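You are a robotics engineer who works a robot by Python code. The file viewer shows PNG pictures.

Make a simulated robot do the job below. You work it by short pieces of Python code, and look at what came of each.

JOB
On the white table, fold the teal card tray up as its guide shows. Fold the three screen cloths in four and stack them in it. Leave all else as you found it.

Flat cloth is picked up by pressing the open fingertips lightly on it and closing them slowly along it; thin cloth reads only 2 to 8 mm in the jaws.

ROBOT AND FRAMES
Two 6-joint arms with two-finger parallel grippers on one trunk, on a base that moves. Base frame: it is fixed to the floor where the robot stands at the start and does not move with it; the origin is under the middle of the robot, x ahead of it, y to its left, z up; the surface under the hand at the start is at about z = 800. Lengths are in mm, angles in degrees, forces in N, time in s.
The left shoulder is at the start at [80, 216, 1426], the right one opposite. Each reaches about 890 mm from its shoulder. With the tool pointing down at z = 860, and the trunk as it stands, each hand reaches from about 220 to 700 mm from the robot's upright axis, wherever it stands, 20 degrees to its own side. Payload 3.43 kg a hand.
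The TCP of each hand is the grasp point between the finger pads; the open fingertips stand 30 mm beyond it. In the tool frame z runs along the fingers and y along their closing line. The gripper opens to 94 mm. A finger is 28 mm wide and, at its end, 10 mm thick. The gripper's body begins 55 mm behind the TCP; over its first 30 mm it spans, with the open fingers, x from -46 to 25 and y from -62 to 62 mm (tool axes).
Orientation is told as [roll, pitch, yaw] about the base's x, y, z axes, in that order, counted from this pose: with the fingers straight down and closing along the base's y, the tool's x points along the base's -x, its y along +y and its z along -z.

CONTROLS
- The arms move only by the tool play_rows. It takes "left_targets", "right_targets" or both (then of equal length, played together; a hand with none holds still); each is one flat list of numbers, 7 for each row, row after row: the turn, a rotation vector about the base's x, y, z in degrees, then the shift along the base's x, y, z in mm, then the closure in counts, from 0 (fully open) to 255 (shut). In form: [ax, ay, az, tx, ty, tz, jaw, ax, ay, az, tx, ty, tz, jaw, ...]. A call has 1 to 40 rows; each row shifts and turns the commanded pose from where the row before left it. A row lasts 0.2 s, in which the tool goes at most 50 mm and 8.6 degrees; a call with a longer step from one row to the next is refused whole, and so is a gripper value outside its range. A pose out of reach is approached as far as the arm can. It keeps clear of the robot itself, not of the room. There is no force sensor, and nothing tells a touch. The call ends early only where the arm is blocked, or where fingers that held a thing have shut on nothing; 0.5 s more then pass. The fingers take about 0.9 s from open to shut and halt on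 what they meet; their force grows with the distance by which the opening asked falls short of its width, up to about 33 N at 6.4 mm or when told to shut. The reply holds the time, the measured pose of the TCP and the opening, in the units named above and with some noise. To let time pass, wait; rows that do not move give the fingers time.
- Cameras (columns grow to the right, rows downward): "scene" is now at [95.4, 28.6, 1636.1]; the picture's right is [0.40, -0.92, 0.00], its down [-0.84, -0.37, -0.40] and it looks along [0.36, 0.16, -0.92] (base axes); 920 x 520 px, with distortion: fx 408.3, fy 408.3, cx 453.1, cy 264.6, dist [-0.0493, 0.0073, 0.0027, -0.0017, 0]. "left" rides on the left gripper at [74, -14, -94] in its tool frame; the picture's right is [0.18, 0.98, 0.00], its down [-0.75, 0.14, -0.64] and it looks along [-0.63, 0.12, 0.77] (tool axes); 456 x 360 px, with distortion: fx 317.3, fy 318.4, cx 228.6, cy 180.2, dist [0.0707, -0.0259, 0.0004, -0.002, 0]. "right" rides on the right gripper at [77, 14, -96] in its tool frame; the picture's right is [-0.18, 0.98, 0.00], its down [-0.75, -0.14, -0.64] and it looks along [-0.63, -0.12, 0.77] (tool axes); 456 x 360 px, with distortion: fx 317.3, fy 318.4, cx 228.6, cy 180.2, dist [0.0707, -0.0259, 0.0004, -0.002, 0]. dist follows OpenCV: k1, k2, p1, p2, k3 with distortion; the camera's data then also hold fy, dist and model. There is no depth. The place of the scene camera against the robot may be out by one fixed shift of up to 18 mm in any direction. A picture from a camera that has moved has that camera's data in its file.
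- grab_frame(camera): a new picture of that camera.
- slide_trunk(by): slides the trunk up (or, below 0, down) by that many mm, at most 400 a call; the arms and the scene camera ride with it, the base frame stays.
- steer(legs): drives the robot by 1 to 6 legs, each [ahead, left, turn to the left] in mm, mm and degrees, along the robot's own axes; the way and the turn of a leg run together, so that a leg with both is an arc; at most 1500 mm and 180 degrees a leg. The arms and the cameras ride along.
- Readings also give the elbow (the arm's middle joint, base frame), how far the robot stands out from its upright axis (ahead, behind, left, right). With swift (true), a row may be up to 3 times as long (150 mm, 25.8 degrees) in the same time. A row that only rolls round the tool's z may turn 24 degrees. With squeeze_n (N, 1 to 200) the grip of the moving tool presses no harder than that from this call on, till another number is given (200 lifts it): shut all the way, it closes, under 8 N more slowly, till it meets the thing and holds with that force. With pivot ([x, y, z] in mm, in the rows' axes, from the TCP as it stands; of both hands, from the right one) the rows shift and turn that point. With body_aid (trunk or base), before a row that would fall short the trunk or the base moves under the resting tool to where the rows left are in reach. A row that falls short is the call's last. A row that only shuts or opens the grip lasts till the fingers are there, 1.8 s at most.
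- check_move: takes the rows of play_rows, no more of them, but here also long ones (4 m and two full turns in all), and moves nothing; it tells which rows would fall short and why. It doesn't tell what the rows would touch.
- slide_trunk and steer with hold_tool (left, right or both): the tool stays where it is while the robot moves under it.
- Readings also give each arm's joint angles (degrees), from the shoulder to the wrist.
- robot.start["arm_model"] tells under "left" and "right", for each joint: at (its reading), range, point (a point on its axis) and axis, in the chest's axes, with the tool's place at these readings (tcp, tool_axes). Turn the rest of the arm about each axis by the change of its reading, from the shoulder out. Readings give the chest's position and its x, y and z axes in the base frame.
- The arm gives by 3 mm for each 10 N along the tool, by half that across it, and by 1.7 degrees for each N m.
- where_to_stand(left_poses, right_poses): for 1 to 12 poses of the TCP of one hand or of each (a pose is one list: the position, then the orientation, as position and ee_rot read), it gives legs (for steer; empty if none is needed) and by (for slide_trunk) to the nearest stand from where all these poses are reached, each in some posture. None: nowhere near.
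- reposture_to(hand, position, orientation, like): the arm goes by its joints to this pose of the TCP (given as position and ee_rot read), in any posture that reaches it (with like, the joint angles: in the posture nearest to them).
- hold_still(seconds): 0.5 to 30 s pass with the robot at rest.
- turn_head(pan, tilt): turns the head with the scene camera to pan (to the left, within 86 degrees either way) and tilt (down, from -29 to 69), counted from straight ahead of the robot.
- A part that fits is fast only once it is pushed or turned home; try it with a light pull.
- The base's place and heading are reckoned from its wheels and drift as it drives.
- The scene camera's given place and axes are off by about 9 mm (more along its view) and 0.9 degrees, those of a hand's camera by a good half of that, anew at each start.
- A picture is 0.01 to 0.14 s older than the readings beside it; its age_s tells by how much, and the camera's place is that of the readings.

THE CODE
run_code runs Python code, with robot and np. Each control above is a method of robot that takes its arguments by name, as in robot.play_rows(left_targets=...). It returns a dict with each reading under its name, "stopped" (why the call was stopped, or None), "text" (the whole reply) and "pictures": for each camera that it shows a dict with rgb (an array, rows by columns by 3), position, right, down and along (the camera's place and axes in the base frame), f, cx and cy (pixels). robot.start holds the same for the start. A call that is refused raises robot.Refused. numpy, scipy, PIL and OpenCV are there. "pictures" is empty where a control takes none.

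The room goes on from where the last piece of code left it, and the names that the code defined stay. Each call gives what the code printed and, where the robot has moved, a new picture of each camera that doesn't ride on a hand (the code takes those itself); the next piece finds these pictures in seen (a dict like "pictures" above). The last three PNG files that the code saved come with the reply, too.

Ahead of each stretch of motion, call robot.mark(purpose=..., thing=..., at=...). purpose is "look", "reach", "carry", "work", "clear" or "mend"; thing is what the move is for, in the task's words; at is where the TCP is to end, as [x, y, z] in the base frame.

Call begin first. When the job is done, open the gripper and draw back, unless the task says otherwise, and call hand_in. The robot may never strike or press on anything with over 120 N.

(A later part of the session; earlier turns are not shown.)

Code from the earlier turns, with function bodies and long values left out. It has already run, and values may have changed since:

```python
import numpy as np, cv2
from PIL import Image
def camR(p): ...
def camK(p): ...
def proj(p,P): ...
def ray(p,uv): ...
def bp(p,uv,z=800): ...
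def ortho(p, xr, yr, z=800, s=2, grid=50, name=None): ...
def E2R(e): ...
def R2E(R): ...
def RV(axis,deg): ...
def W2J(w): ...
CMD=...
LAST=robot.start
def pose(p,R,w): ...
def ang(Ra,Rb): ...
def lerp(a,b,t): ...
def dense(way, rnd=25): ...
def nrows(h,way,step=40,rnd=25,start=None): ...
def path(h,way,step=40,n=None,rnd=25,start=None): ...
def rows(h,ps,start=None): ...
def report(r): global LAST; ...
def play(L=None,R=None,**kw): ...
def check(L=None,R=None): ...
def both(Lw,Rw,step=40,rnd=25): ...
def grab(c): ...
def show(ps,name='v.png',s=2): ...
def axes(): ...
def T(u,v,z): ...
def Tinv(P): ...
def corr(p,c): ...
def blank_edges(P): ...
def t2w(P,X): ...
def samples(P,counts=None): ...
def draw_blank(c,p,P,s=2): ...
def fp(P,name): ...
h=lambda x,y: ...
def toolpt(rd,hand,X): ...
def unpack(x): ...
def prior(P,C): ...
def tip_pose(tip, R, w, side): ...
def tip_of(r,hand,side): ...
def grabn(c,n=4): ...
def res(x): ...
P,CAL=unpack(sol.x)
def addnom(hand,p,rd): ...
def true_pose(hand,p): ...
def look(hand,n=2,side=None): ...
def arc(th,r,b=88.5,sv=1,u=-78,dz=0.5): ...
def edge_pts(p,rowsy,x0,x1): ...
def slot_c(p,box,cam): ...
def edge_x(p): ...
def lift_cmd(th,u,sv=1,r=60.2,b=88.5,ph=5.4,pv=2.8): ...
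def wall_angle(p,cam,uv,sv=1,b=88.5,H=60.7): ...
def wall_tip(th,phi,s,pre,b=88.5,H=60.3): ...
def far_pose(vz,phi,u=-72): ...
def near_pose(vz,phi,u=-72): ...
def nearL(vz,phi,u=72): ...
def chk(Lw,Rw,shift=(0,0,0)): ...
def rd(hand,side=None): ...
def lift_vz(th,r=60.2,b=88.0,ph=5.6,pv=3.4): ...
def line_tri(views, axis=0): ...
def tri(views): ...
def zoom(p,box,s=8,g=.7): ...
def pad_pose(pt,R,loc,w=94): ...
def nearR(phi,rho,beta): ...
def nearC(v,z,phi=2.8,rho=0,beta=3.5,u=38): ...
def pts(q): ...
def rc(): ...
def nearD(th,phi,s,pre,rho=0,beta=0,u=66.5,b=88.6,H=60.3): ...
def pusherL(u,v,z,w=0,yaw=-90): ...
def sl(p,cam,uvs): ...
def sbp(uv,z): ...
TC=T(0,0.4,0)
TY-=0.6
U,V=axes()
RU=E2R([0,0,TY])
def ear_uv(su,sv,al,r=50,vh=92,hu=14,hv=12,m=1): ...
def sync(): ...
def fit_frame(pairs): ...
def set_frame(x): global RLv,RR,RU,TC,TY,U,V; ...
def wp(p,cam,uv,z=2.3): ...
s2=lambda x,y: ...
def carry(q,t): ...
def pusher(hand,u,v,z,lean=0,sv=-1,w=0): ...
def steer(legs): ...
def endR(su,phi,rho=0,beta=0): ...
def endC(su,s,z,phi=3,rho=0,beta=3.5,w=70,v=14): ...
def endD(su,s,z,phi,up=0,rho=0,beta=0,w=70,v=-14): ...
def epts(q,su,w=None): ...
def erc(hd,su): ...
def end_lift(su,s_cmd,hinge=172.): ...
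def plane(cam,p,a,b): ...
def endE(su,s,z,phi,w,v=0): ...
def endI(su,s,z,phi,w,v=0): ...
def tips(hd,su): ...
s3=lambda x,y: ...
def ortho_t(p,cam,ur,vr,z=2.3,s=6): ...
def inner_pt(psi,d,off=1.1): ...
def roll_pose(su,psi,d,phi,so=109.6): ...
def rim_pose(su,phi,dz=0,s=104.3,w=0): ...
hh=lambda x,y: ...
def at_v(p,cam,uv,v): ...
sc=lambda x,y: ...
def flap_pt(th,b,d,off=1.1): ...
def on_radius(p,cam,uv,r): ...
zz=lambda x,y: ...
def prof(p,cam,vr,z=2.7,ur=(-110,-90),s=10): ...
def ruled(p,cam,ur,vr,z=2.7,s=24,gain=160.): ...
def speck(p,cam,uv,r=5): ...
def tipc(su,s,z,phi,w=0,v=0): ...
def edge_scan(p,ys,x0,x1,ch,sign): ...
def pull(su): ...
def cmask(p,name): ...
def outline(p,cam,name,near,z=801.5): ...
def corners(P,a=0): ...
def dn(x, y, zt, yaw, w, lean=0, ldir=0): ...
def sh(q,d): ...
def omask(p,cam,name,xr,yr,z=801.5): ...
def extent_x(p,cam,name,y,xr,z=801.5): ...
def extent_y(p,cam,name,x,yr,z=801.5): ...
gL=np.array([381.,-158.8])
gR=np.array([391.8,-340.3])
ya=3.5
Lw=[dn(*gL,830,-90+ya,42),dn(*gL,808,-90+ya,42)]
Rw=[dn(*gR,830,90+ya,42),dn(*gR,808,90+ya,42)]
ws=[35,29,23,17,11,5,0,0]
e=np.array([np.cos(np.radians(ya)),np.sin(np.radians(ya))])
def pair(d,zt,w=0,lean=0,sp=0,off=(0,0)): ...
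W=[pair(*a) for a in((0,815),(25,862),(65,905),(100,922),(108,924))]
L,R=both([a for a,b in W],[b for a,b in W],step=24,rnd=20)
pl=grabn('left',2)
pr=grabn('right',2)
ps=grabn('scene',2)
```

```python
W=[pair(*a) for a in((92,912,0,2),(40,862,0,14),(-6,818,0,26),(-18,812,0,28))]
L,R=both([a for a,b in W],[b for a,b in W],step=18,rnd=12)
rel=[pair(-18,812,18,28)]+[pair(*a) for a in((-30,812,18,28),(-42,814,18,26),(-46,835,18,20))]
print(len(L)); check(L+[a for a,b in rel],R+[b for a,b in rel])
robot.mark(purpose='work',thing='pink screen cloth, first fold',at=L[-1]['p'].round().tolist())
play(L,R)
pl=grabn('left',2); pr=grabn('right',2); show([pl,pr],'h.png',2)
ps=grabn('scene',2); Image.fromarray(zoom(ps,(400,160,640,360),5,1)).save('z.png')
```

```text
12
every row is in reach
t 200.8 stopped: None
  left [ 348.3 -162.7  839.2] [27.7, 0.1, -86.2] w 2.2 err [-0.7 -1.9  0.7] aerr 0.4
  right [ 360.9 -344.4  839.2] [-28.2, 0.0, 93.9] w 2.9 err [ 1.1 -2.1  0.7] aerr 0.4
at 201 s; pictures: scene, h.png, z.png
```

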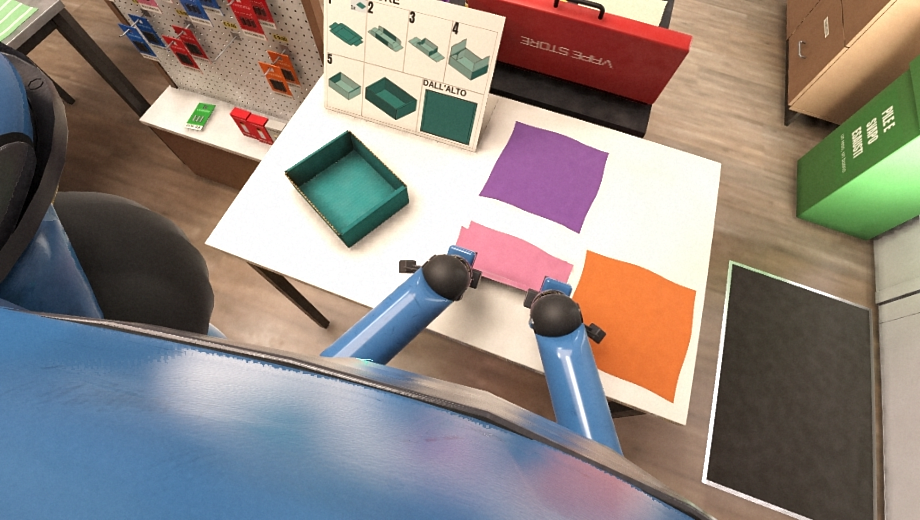

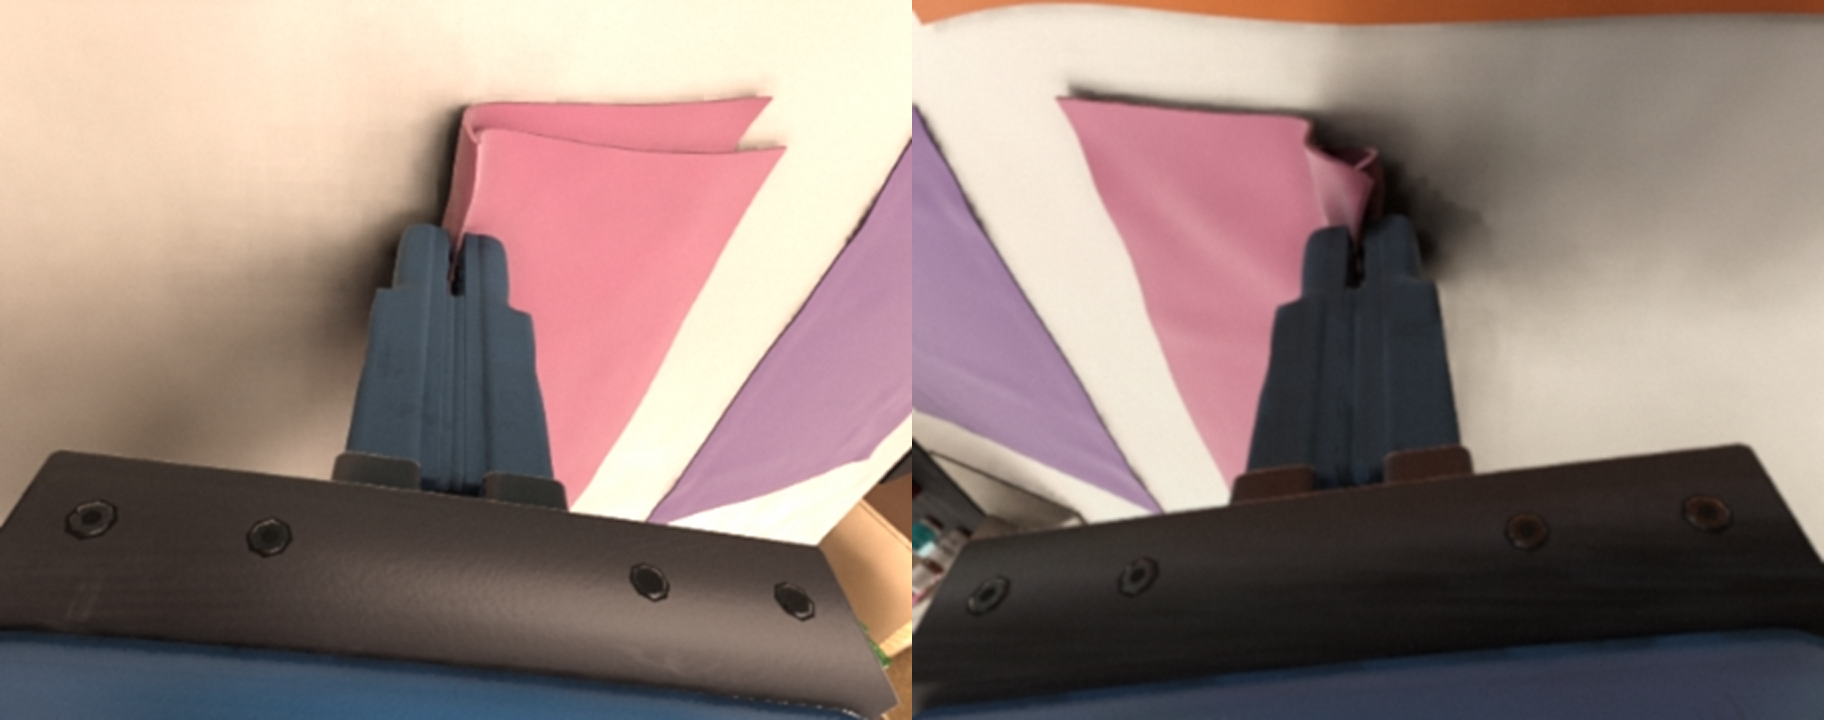

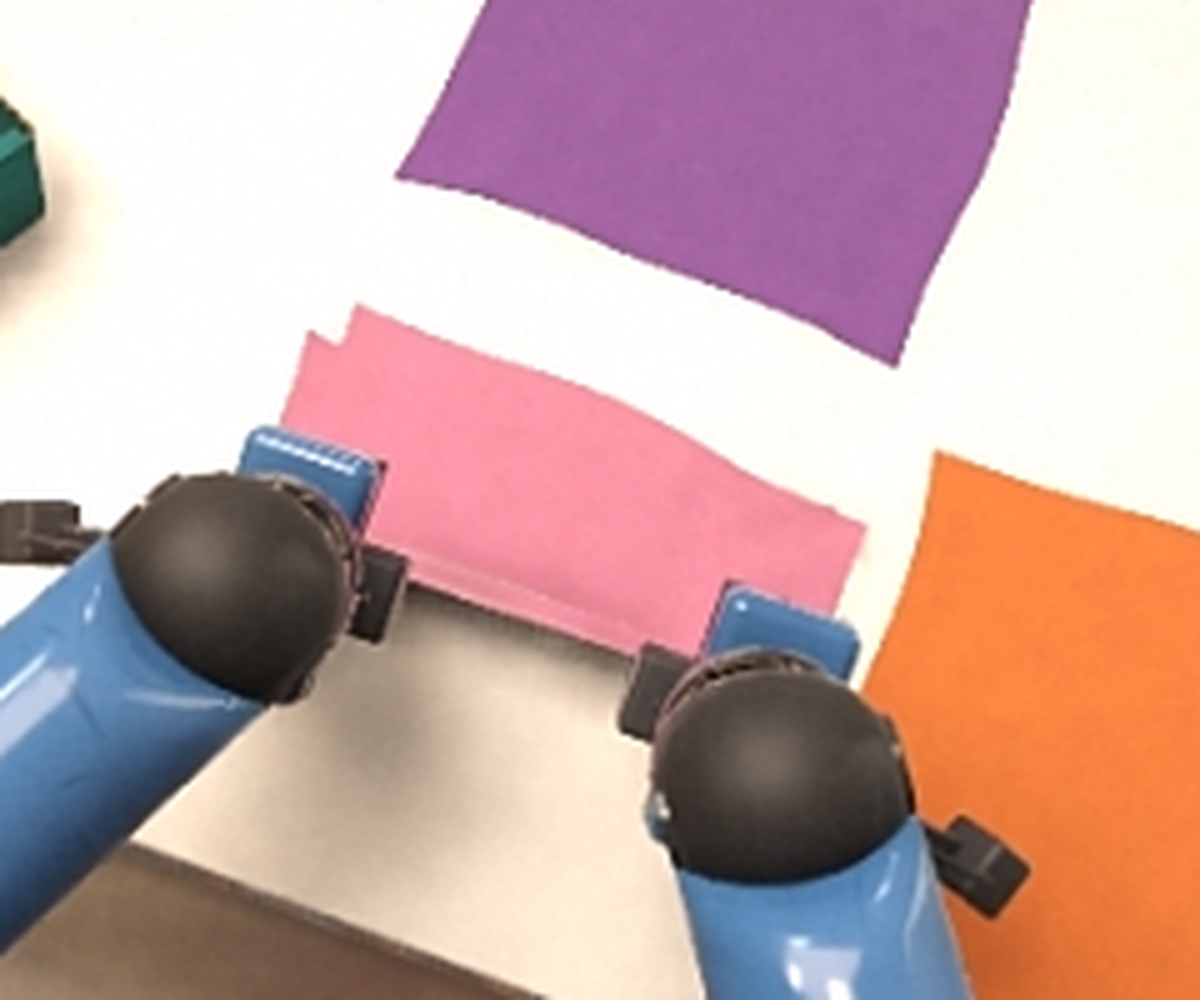

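```python
rel=[pair(-18,812,18,28),pair(-19,812,18,28),pair(-30,812,18,28),pair(-41,815,18,27)]
L=[a for a,b in rel]; R=[b for a,b in rel]
u0=pair(-46,842,22,22)
L+=path('left',[u0[0],dn(375,-200,872,-50,40,8,183),dn(415,-250,872,3.5,42)],n=14,start=L[-1],rnd=20)
R+=path('right',[u0[1],dn(375,-450,880,92,40,6,183),dn(407,-612,880,91.5,42)],n=14,start=R[-1],rnd=25)
check(L,R)
robot.mark(purpose='clear',thing='pink screen cloth',at=L[3]['p'].round().tolist())
play(L[:5],R[:5])
robot.mark(purpose='reach',thing='pink screen cloth, middle of the strip',at=L[-1]['p'].round().tolist())
play(L[5:],R[5:])
pl=grabn('left',3); pr=grabn('right',2); show([pl,pr],'h.png',2)
ps=grabn('scene',3)
Image.fromarray(np.hstack([ortho(corr(pl,CAL['left']),(300,520),(-400,-100),802,3,50),ortho(corr(ps,CAL['scene']),(300,520),(-400,-100),802,3,50)])).save('o.png')
```

```text
every row is in reach
t 203.8 stopped: None
  left [ 325.3 -164.2  862.4] [23.3, 0.1, -86.1] w 21.2 err [ 0.4 -1.7  0.4] aerr 0.3
  right [ 337.1 -346.1  853.9] [-25.4, 0.1, 93.9] w 17.6 err [ 0.9 -2.4  0.3] aerr 0.7
t 207.4 stopped: None
  left [ 416.  -251.9  901.9] [-0.2, 0.4, 3.7] w 41.8 err [ 1.  -1.9 -0.1] aerr 0.5
  right [ 408.2 -613.5  910.1] [-0.4, 0.0, 91.9] w 41.0 err [ 1.2 -1.5  0.1] aerr 0.6
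at 207 s; pictures: scene, h.png, o.png
```

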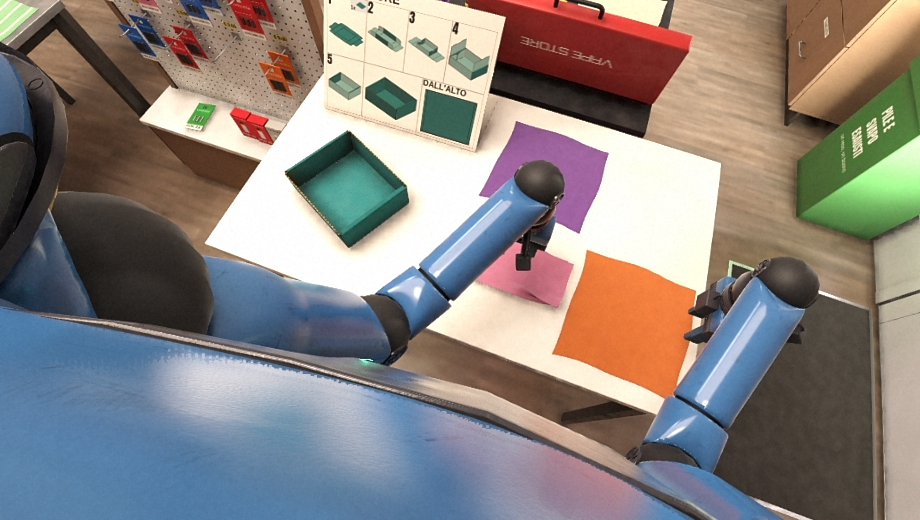

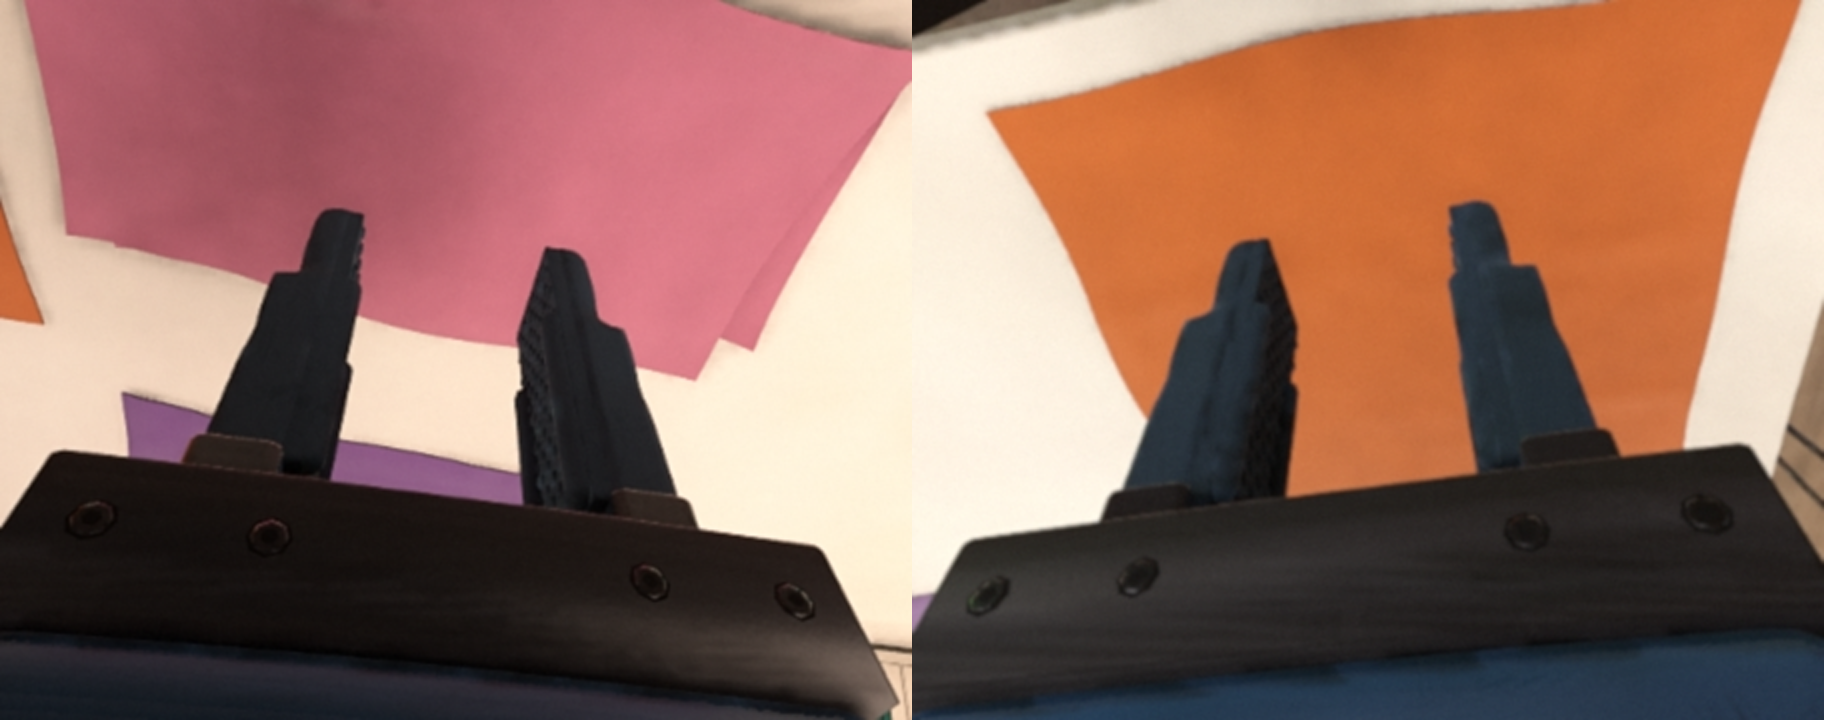

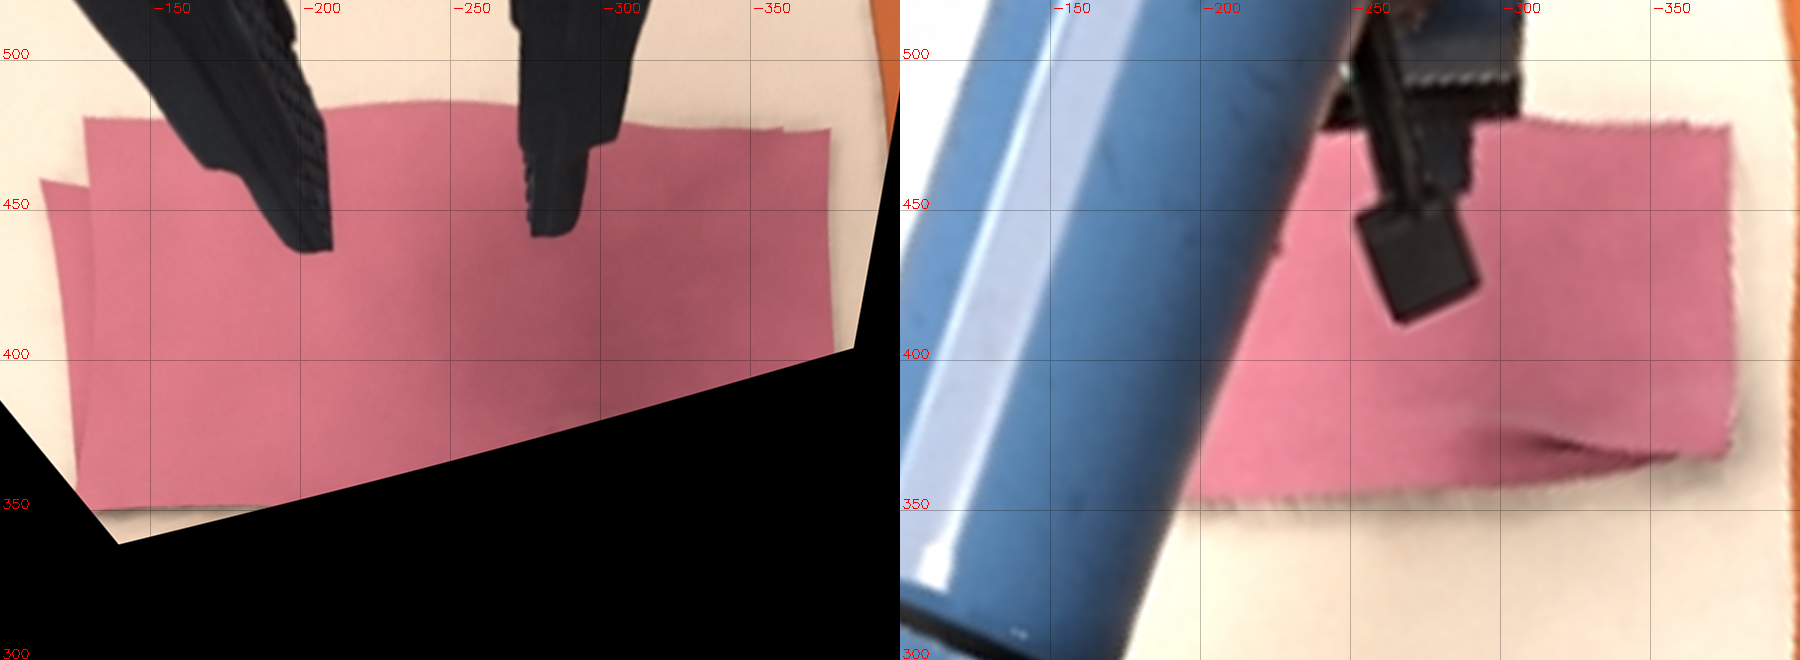

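```python
g=np.array([415.5,-243.2]); y2=1.5
L=path('left',[dn(*g,835,y2,42),dn(*g,809,y2,42)],step=28)+[dn(*g,803,y2,42),dn(*g,800,y2,42)]
robot.mark(purpose='reach',thing='pink screen cloth, middle of the strip',at=L[-1]['p'].round().tolist())
play(L,None)
L=[dn(*g,800,y2,w) for w in (35,29,23,17,11,5,0)]
robot.mark(purpose='work',thing='pink screen cloth, second fold',at=L[-1]['p'].round().tolist())
play(L,None,squeeze_n=20)
pl=grabn('left',3); ps=grabn('scene',3); show([pl],'h.png',2)
Image.fromarray(np.hstack([ortho(corr(pl,CAL['left']),(300,520),(-400,-100),802,3,50),ortho(corr(ps,CAL['scene']),(300,520),(-400,-100),802,3,50)])).save('o.png')
```

```text
t 208.8 stopped: None
  left [ 416.4 -244.6  831.9] [-0.2, 0.4, 1.8] w 41.8 err [ 0.9 -1.4  1.9] aerr 0.5
  right [ 408.  -613.4  910.4] [-0.5, 0.0, 91.9] w 41.0 err [ 1.  -1.4  0.4] aerr 0.6
t 212.0 stopped: None
  left [ 417.1 -245.4  831.9] [-0.3, 0.1, 1.8] w 8.6 err [ 1.6 -2.2  1.9] aerr 0.4
  right [ 408.  -613.5  910.3] [-0.4, -0.1, 91.9] w 41.0 err [ 1.  -1.5  0.3] aerr 0.6
at 212 s; pictures: scene, h.png, o.png
```

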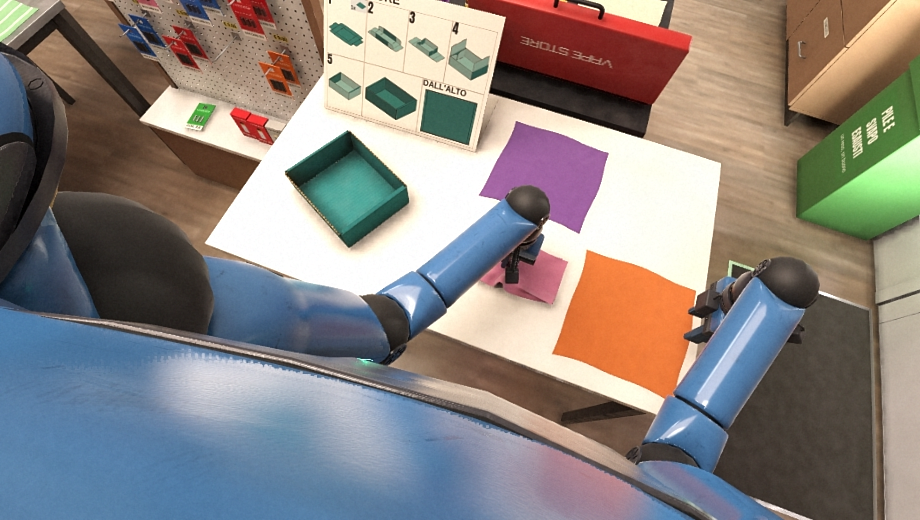

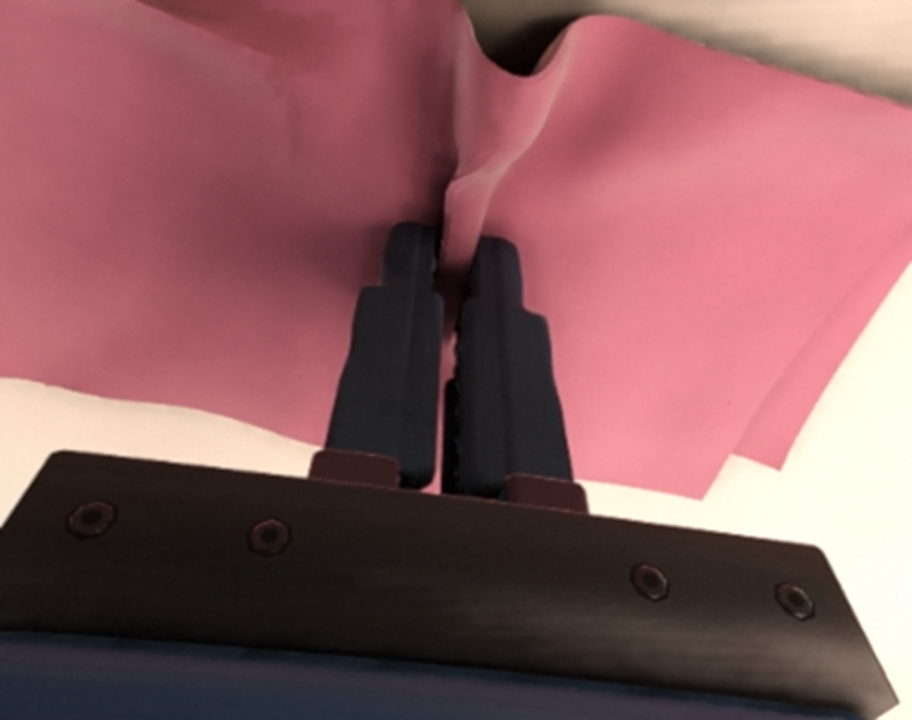

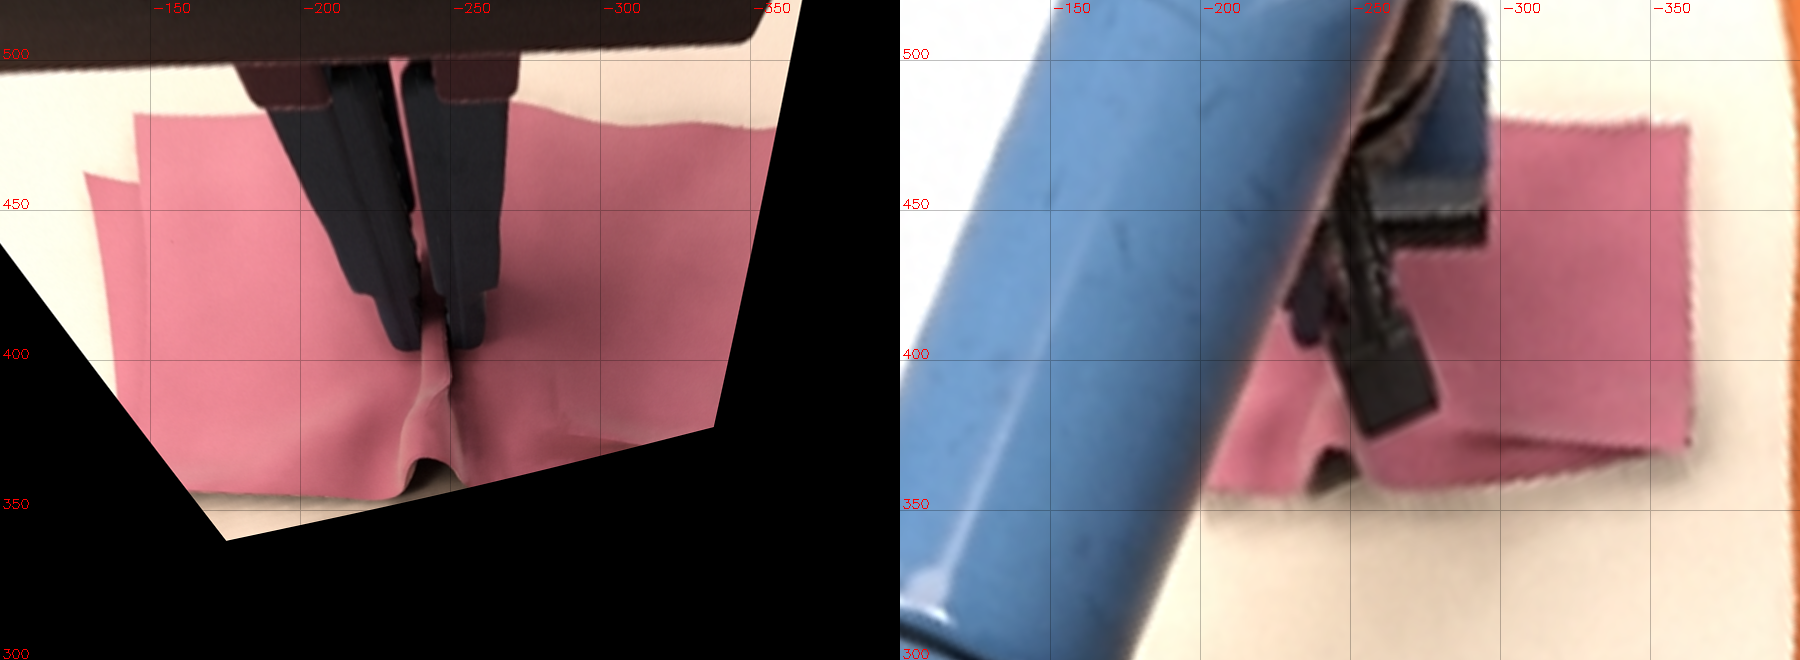

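```python
def overlay_tray(p,box,s=6):
    im=zoom(p,box,s,.7).copy(); q=corr(p,CAL['scene'])
    for P in ([T(a*108.3,b*88,67.4) for a,b in((1,1),(1,-1),(-1,-1),(-1,1))],[T(a*99.5,b*87,2.7) for a,b in((1,1),(1,-1),(-1,-1),(-1,1))],[T(a*110.3,b*89.5,.4) for a,b in((1,1),(1,-1),(-1,-1),(-1,1))]):
        uv=(proj(q,P)-box[:2]+.5)*s; cv2.polylines(im,[uv.astype(np.int32)],True,(255,0,0),1)
    return im
Image.fromarray(overlay_tray(ps,(270,115,425,260),8)).save('z.png')
def tp(u,v,z,w=0,phi=0,rho=0): # tips in tray coordinates; phi leans the top toward +u, rho toward the robot (-v)
    return pad_pose(T(u,v,z),RV(V,-phi)@RV(U,-rho)@RU,(0,0,30),w)
print(tp(0,0,0,0,10,0)['R'][:,2]@U, tp(0,0,0,0,0,10)['R'][:,2]@V)
for ln in (0,6,9,12):
    way=[dn(*g,830,y2,0),dn(420,-232,925,0,0),dn(440,-120,992,-10,0,ln,175),dn(425,-10,998,-18,0,ln,170),tp(-68,0,196,0,0,ln)]
    L=path('left',way,step=30,rnd=50); print(ln,len(L)); check(L+[tp(-68,0,150,0,0,ln/2),tp(-66,0,118),tp(-10,0,60,0,5),tp(40,0,12,0,12)],None)
```

```text
-0.17364817766693036 0.1736481776669304
0 17
left hand would fall short: row 7, 8, 9, 10, 11, 12, 13, 14, 15, 16, 17, 18 (row 7: joint 5 at its end (1 is at the shoulder); short by 24.0 mm and 2.0 degrees; another posture of the arm reaches the last pose; with body_aid the robot looks for a place from which the rows are in reach)
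6 17
left hand would fall short: row 8, 9, 10, 11, 12, 13, 14, 15, 16, 17 (row 8: joint 5 at its end (1 is at the shoulder); short by 20.0 mm and 2.0 degrees; another posture of the arm reaches the last pose; with body_aid the robot looks for a place from which the rows are in reach)
9 17
left hand would fall short: row 10, 11, 12, 13, 14, 15, 16, 17 (row 10: joint 5 at its end (1 is at the shoulder); short by 11.0 mm and 1.0 degrees; another posture of the arm reaches the last pose; with body_aid the robot looks for a place from which the rows are in reach)
12 17
left hand would fall short: row 15, 16, 17 (row 15: joint 5 at its end (1 is at the shoulder); short by 20.0 mm and 1.0 degrees; another posture of the arm reaches the last pose; with body_aid the robot looks for a place from which the rows are in reach)
at 212 s; pictures: scene, z.png
```

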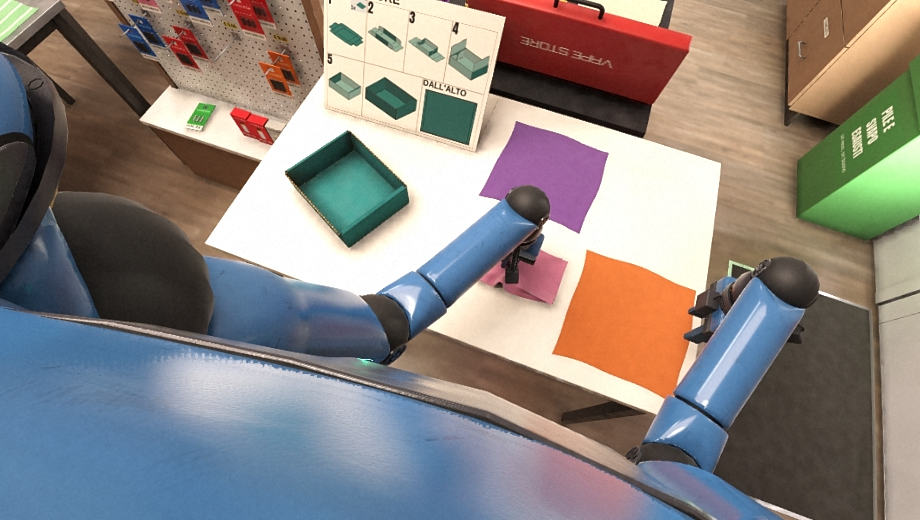

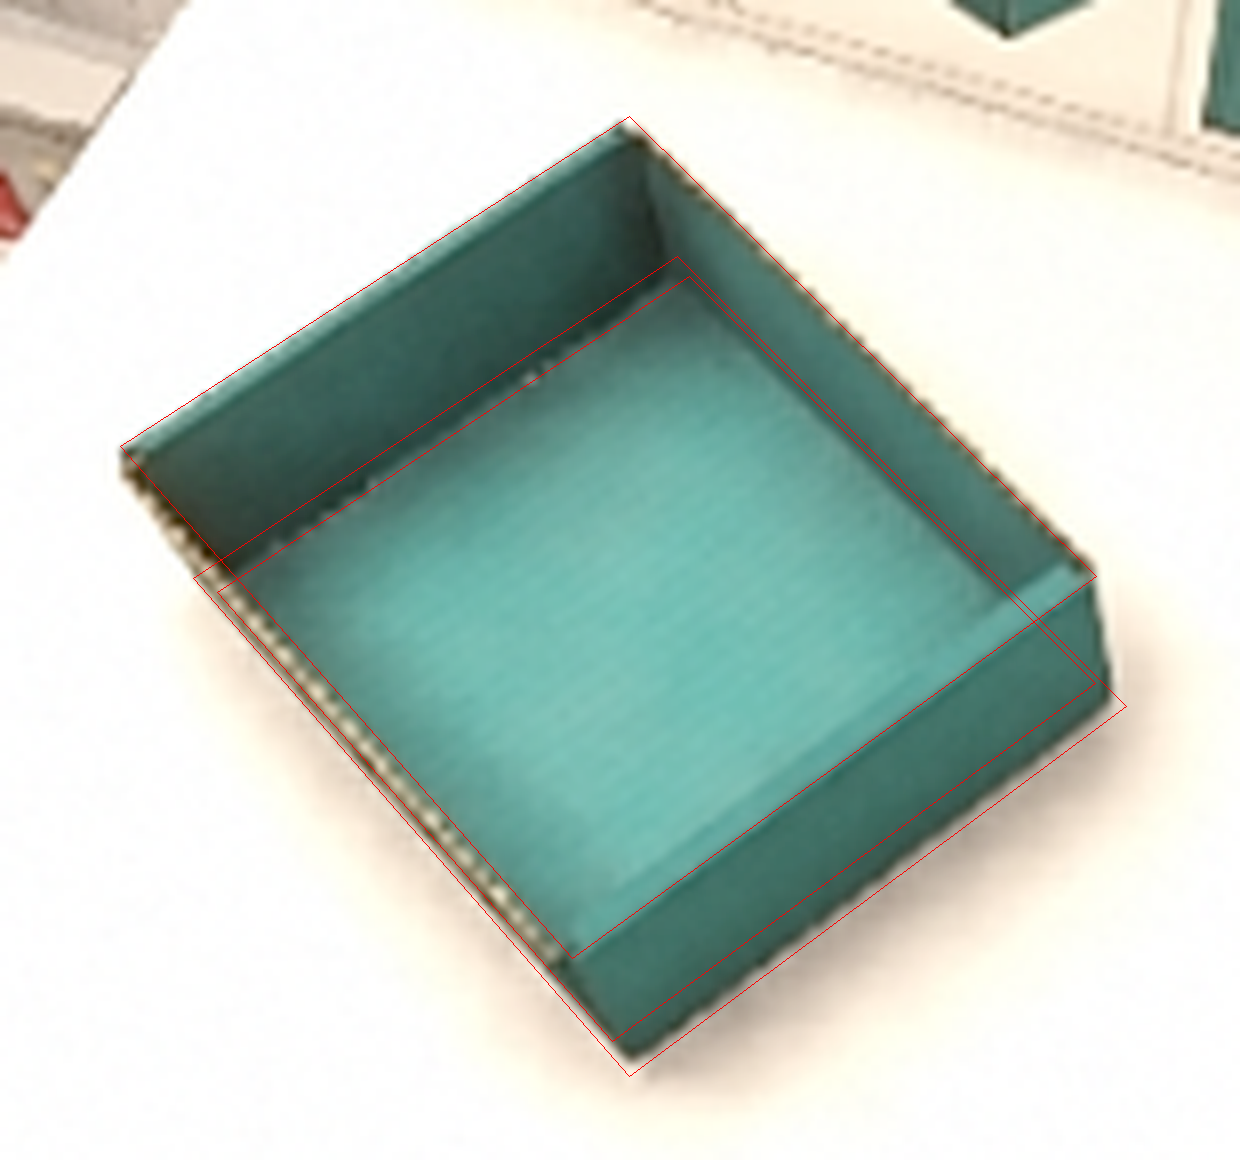

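```python
set_frame([*(TC+2*U)[:2],TY])
def chkz(Lw,Rw,d):
    sh=lambda q:pose(q['p']-np.array(d),q['R'],q['w'])
    a={}
    n=max(len(Lw or []),len(Rw or []))
    if Lw: a['left_targets']=rows('left',[sh(q) for q in Lw+[Lw[-1]]*(n-len(Lw))])
    if Rw: a['right_targets']=rows('right',[sh(q) for q in Rw+[Rw[-1]]*(n-len(Rw))])
    return robot.check_move(**a)['text'][:200]
for dz in (40,55,70):
  for ln in (0,4):
    way=[dn(*g,802+dz,y2,0),dn(425,-225,930,0,0),dn(455,-110,988,-10,0,ln,175),dn(440,0,992,-18,0,ln,180),tp(0,0,192,0,0,ln/2),tp(66,0,165),tp(62,0,118),tp(10,0,62,0,-5),tp(-42,0,12,0,-12)]
    print(dz,ln,'carry',chkz(way,None,(0,0,dz)))
  print(dz,'+u lay',chkz([tp(-66,0,118),tp(40,0,12,0,12)],None,(0,0,dz)))
  print(dz,'orange',chkz([dn(402,-436,880,-88,42),dn(402,-436,799.5,-88,42),dn(500,-250,925,-88,0)],[dn(408,-615,880,92,42),dn(408,-615,799.5,92,42),dn(506,-430,925,92,0)],(0,0,dz)))
```

```text
40 0 carry left hand would fall short: row 4 (row 4: joint 5 at its end (1 is at the shoulder); short by 25.0 mm and 2.0 degrees; another posture of the arm reaches the last pose; with body_aid the robot looks f
40 4 carry every row is in reach
40 +u lay left hand would fall short: row 2 (row 2: the arm is stretched; short by 8.0 mm and 1.0 degrees; the last pose is in reach with the trunk moved by -150.0 mm; with body_aid the robot looks for a place 
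40 orange every row is in reach
55 0 carry every row is in reach
55 4 carry every row is in reach
55 +u lay left hand would fall short: row 2 (row 2: the arm is stretched; short by 16.0 mm and 1.0 degrees; the last pose is in reach with the trunk moved by -150.0 mm; with body_aid the robot looks for a place
55 orange every row is in reach
70 0 carry every row is in reach
70 4 carry every row is in reach
70 +u lay left hand would fall short: row 2 (row 2: the arm is stretched; short by 24.0 mm and 2.0 degrees; the last pose is in reach with the trunk moved by -150.0 mm; with body_aid the robot looks for a place
70 orange left hand would fall short: row 2 (row 2: the arm is stretched; short by 17.0 mm and 0.0 degrees; another posture of the arm reaches the last pose; with body_aid the robot looks for a place from which
at 212 s; pictures: scene
```

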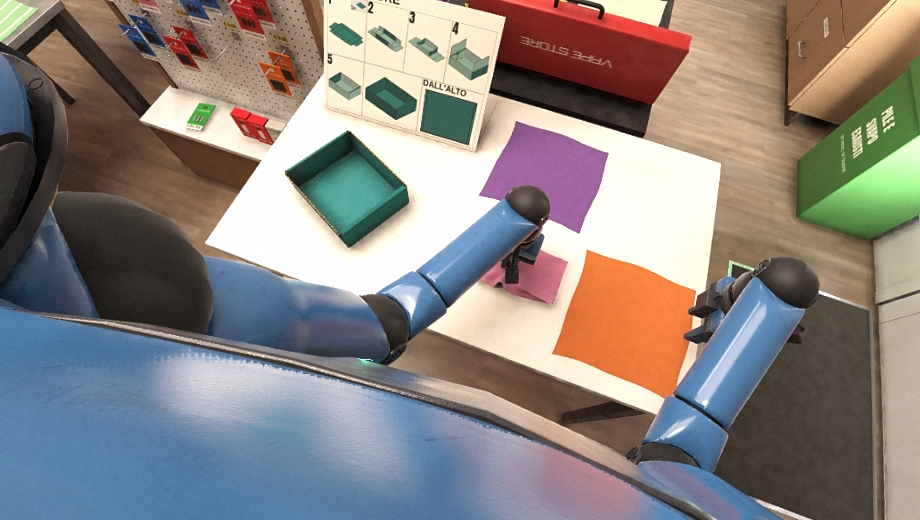

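```python
def trunk(by,**kw):
    before={hd:np.array(LAST[hd+'_position']) for hd in CMD}
    r=robot.slide_trunk(by=by,**kw)
    for hd in CMD:
        if kw.get('hold_tool') not in (hd,'both'): CMD[hd]=pose(CMD[hd]['p']+[0,0,by],CMD[hd]['R'],CMD[hd]['w'])
    report(r); return r
robot.mark(purpose='carry',thing='pink screen cloth',at=T(60,0,200).round().tolist())
trunk(45)
L=path('left',[dn(*g,885,y2,0),dn(421,-236,930,0,0)],step=26,rnd=20)
play(L,None)
pl=grabn('left',2); pr=grabn('right',2); show([pl,pr],'h.png',2)
ps=grabn('scene',3); Image.fromarray(zoom(ps,(420,140,640,340),5,1)).save('z.png')
```

```text
t 213.2 stopped: None
  left [ 416.5 -244.8  874.7] [-0.2, 0.2, 1.8] w 8.3 err [ 1.  -1.6 -0.3] aerr 0.4
  right [ 409.1 -613.8  954.6] [-0.4, -0.1, 91.9] w 41.0 err [ 2.1 -1.8 -0.4] aerr 0.6
t 214.5 stopped: None
  left [ 421.4 -237.4  959.9] [-0.4, -0.1, 0.5] w 8.3 err [ 0.4 -1.4 -0.1] aerr 0.6
  right [ 408.8 -613.7  955.1] [-0.4, -0.1, 91.9] w 41.0 err [ 1.8 -1.7  0.1] aerr 0.6
at 215 s; pictures: scene, h.png, z.png
```

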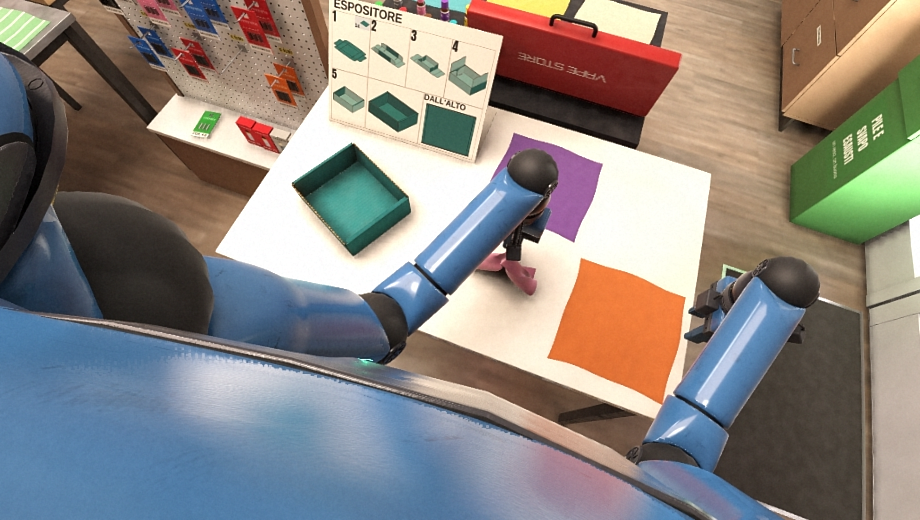

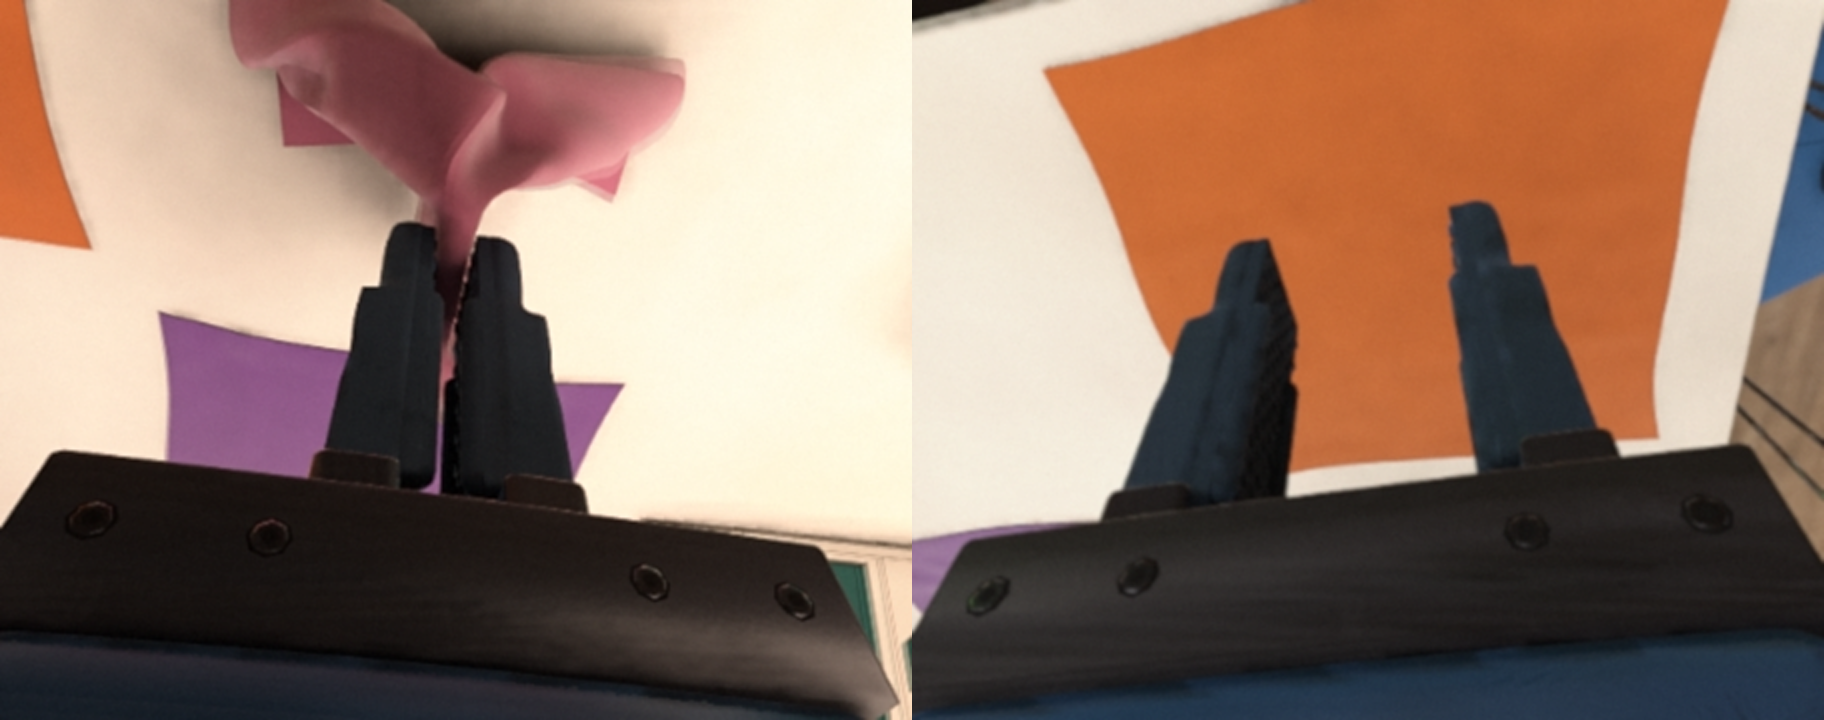

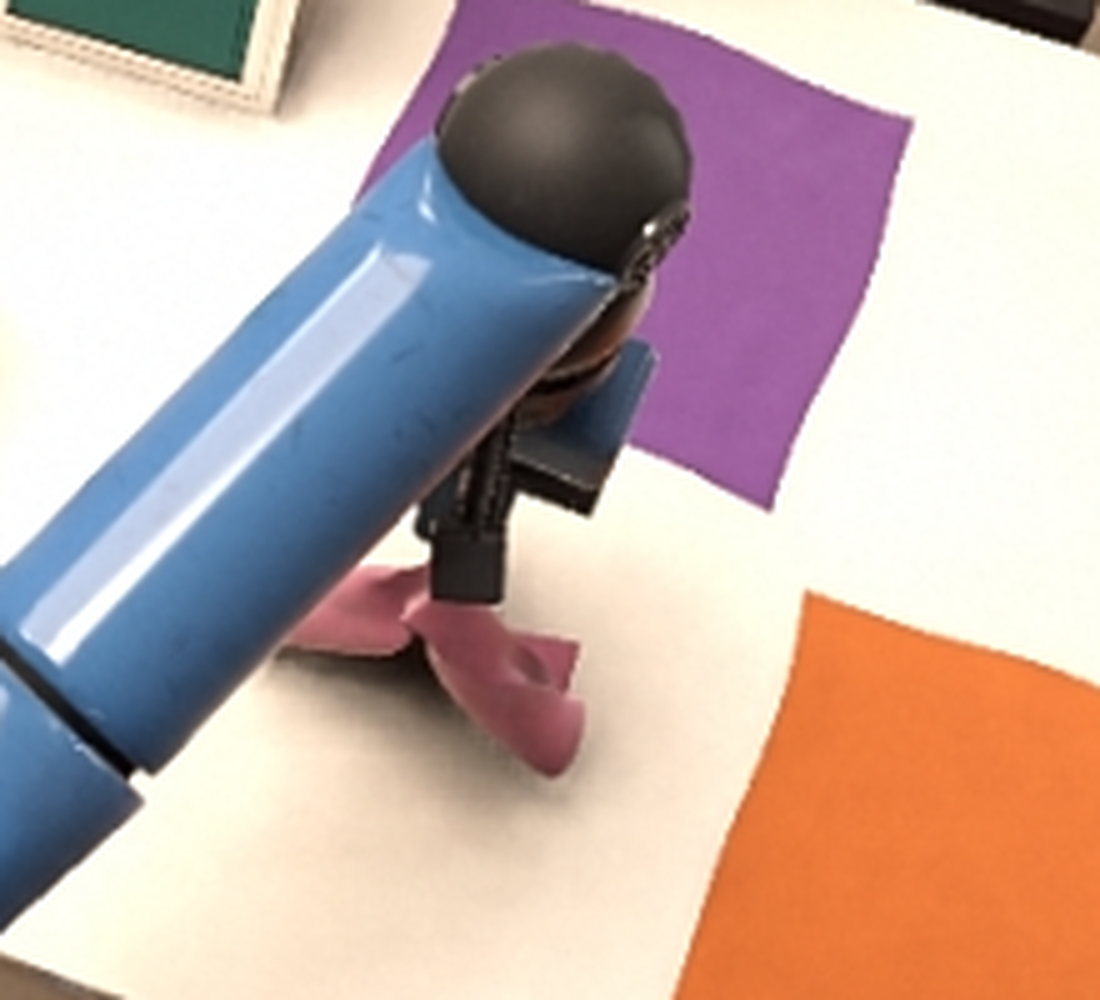

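```python
s5=lambda x,y:(420+(x+.5)/5-.5,140+(y+.5)/5-.5)
for nm,a,b in(('right far corner',(283,145),(580,645)),('right wing bulge',(240,60),(583,705)),('fold end near',(503,92),(412,615))):
    print(nm,tri([('left',pl,h(*a)),('scene',ps,s5(*b))]).round())
for z in (801,820,840): print(z,'left far corner',bp(corr(pl,CAL['left']),[h(613,200)],z).round(),'left bulge',bp(corr(pl,CAL['left']),[h(684,70)],z).round(),'right tip scene',bp(corr(ps,CAL['scene']),[s5(555,775)],z).round())
Image.fromarray(zoom(pl,(100,0,360,130),6,1.0)).save('z.png')
# how close may the two hands stand, back to back?
for sp in (100,108,116,124):
    a=np.radians(-12); n=np.array([-np.sin(a),np.cos(a)]); c=np.array([410,-240])
    print(sp,chkz([dn(*(c+n*90),930,-102,42),dn(*(c+n*sp/2),900,-102,42)],[dn(*(c-n*150),930,78,42),dn(*(c-n*sp/2),900,78,42)],(0,0,0)))
```

```text
right far corner [ 457. -306.  795.]
right wing bulge [ 417. -316.  821.]
fold end near [ 372. -236.  943.]
801 left far corner [[ 449. -161.  801.]] left bulge [[ 393. -153.  801.]] right tip scene [[ 390. -317.  801.]]
820 left far corner [[ 441. -167.  820.]] left bulge [[ 389. -160.  820.]] right tip scene [[ 382. -316.  820.]]
840 left far corner [[ 432. -174.  840.]] left bulge [[ 384. -167.  840.]] right tip scene [[ 374. -315.  840.]]
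100 every row is in reach
108 every row is in reach
116 every row is in reach
124 every row is in reach
at 215 s; pictures: scene, z.png
```

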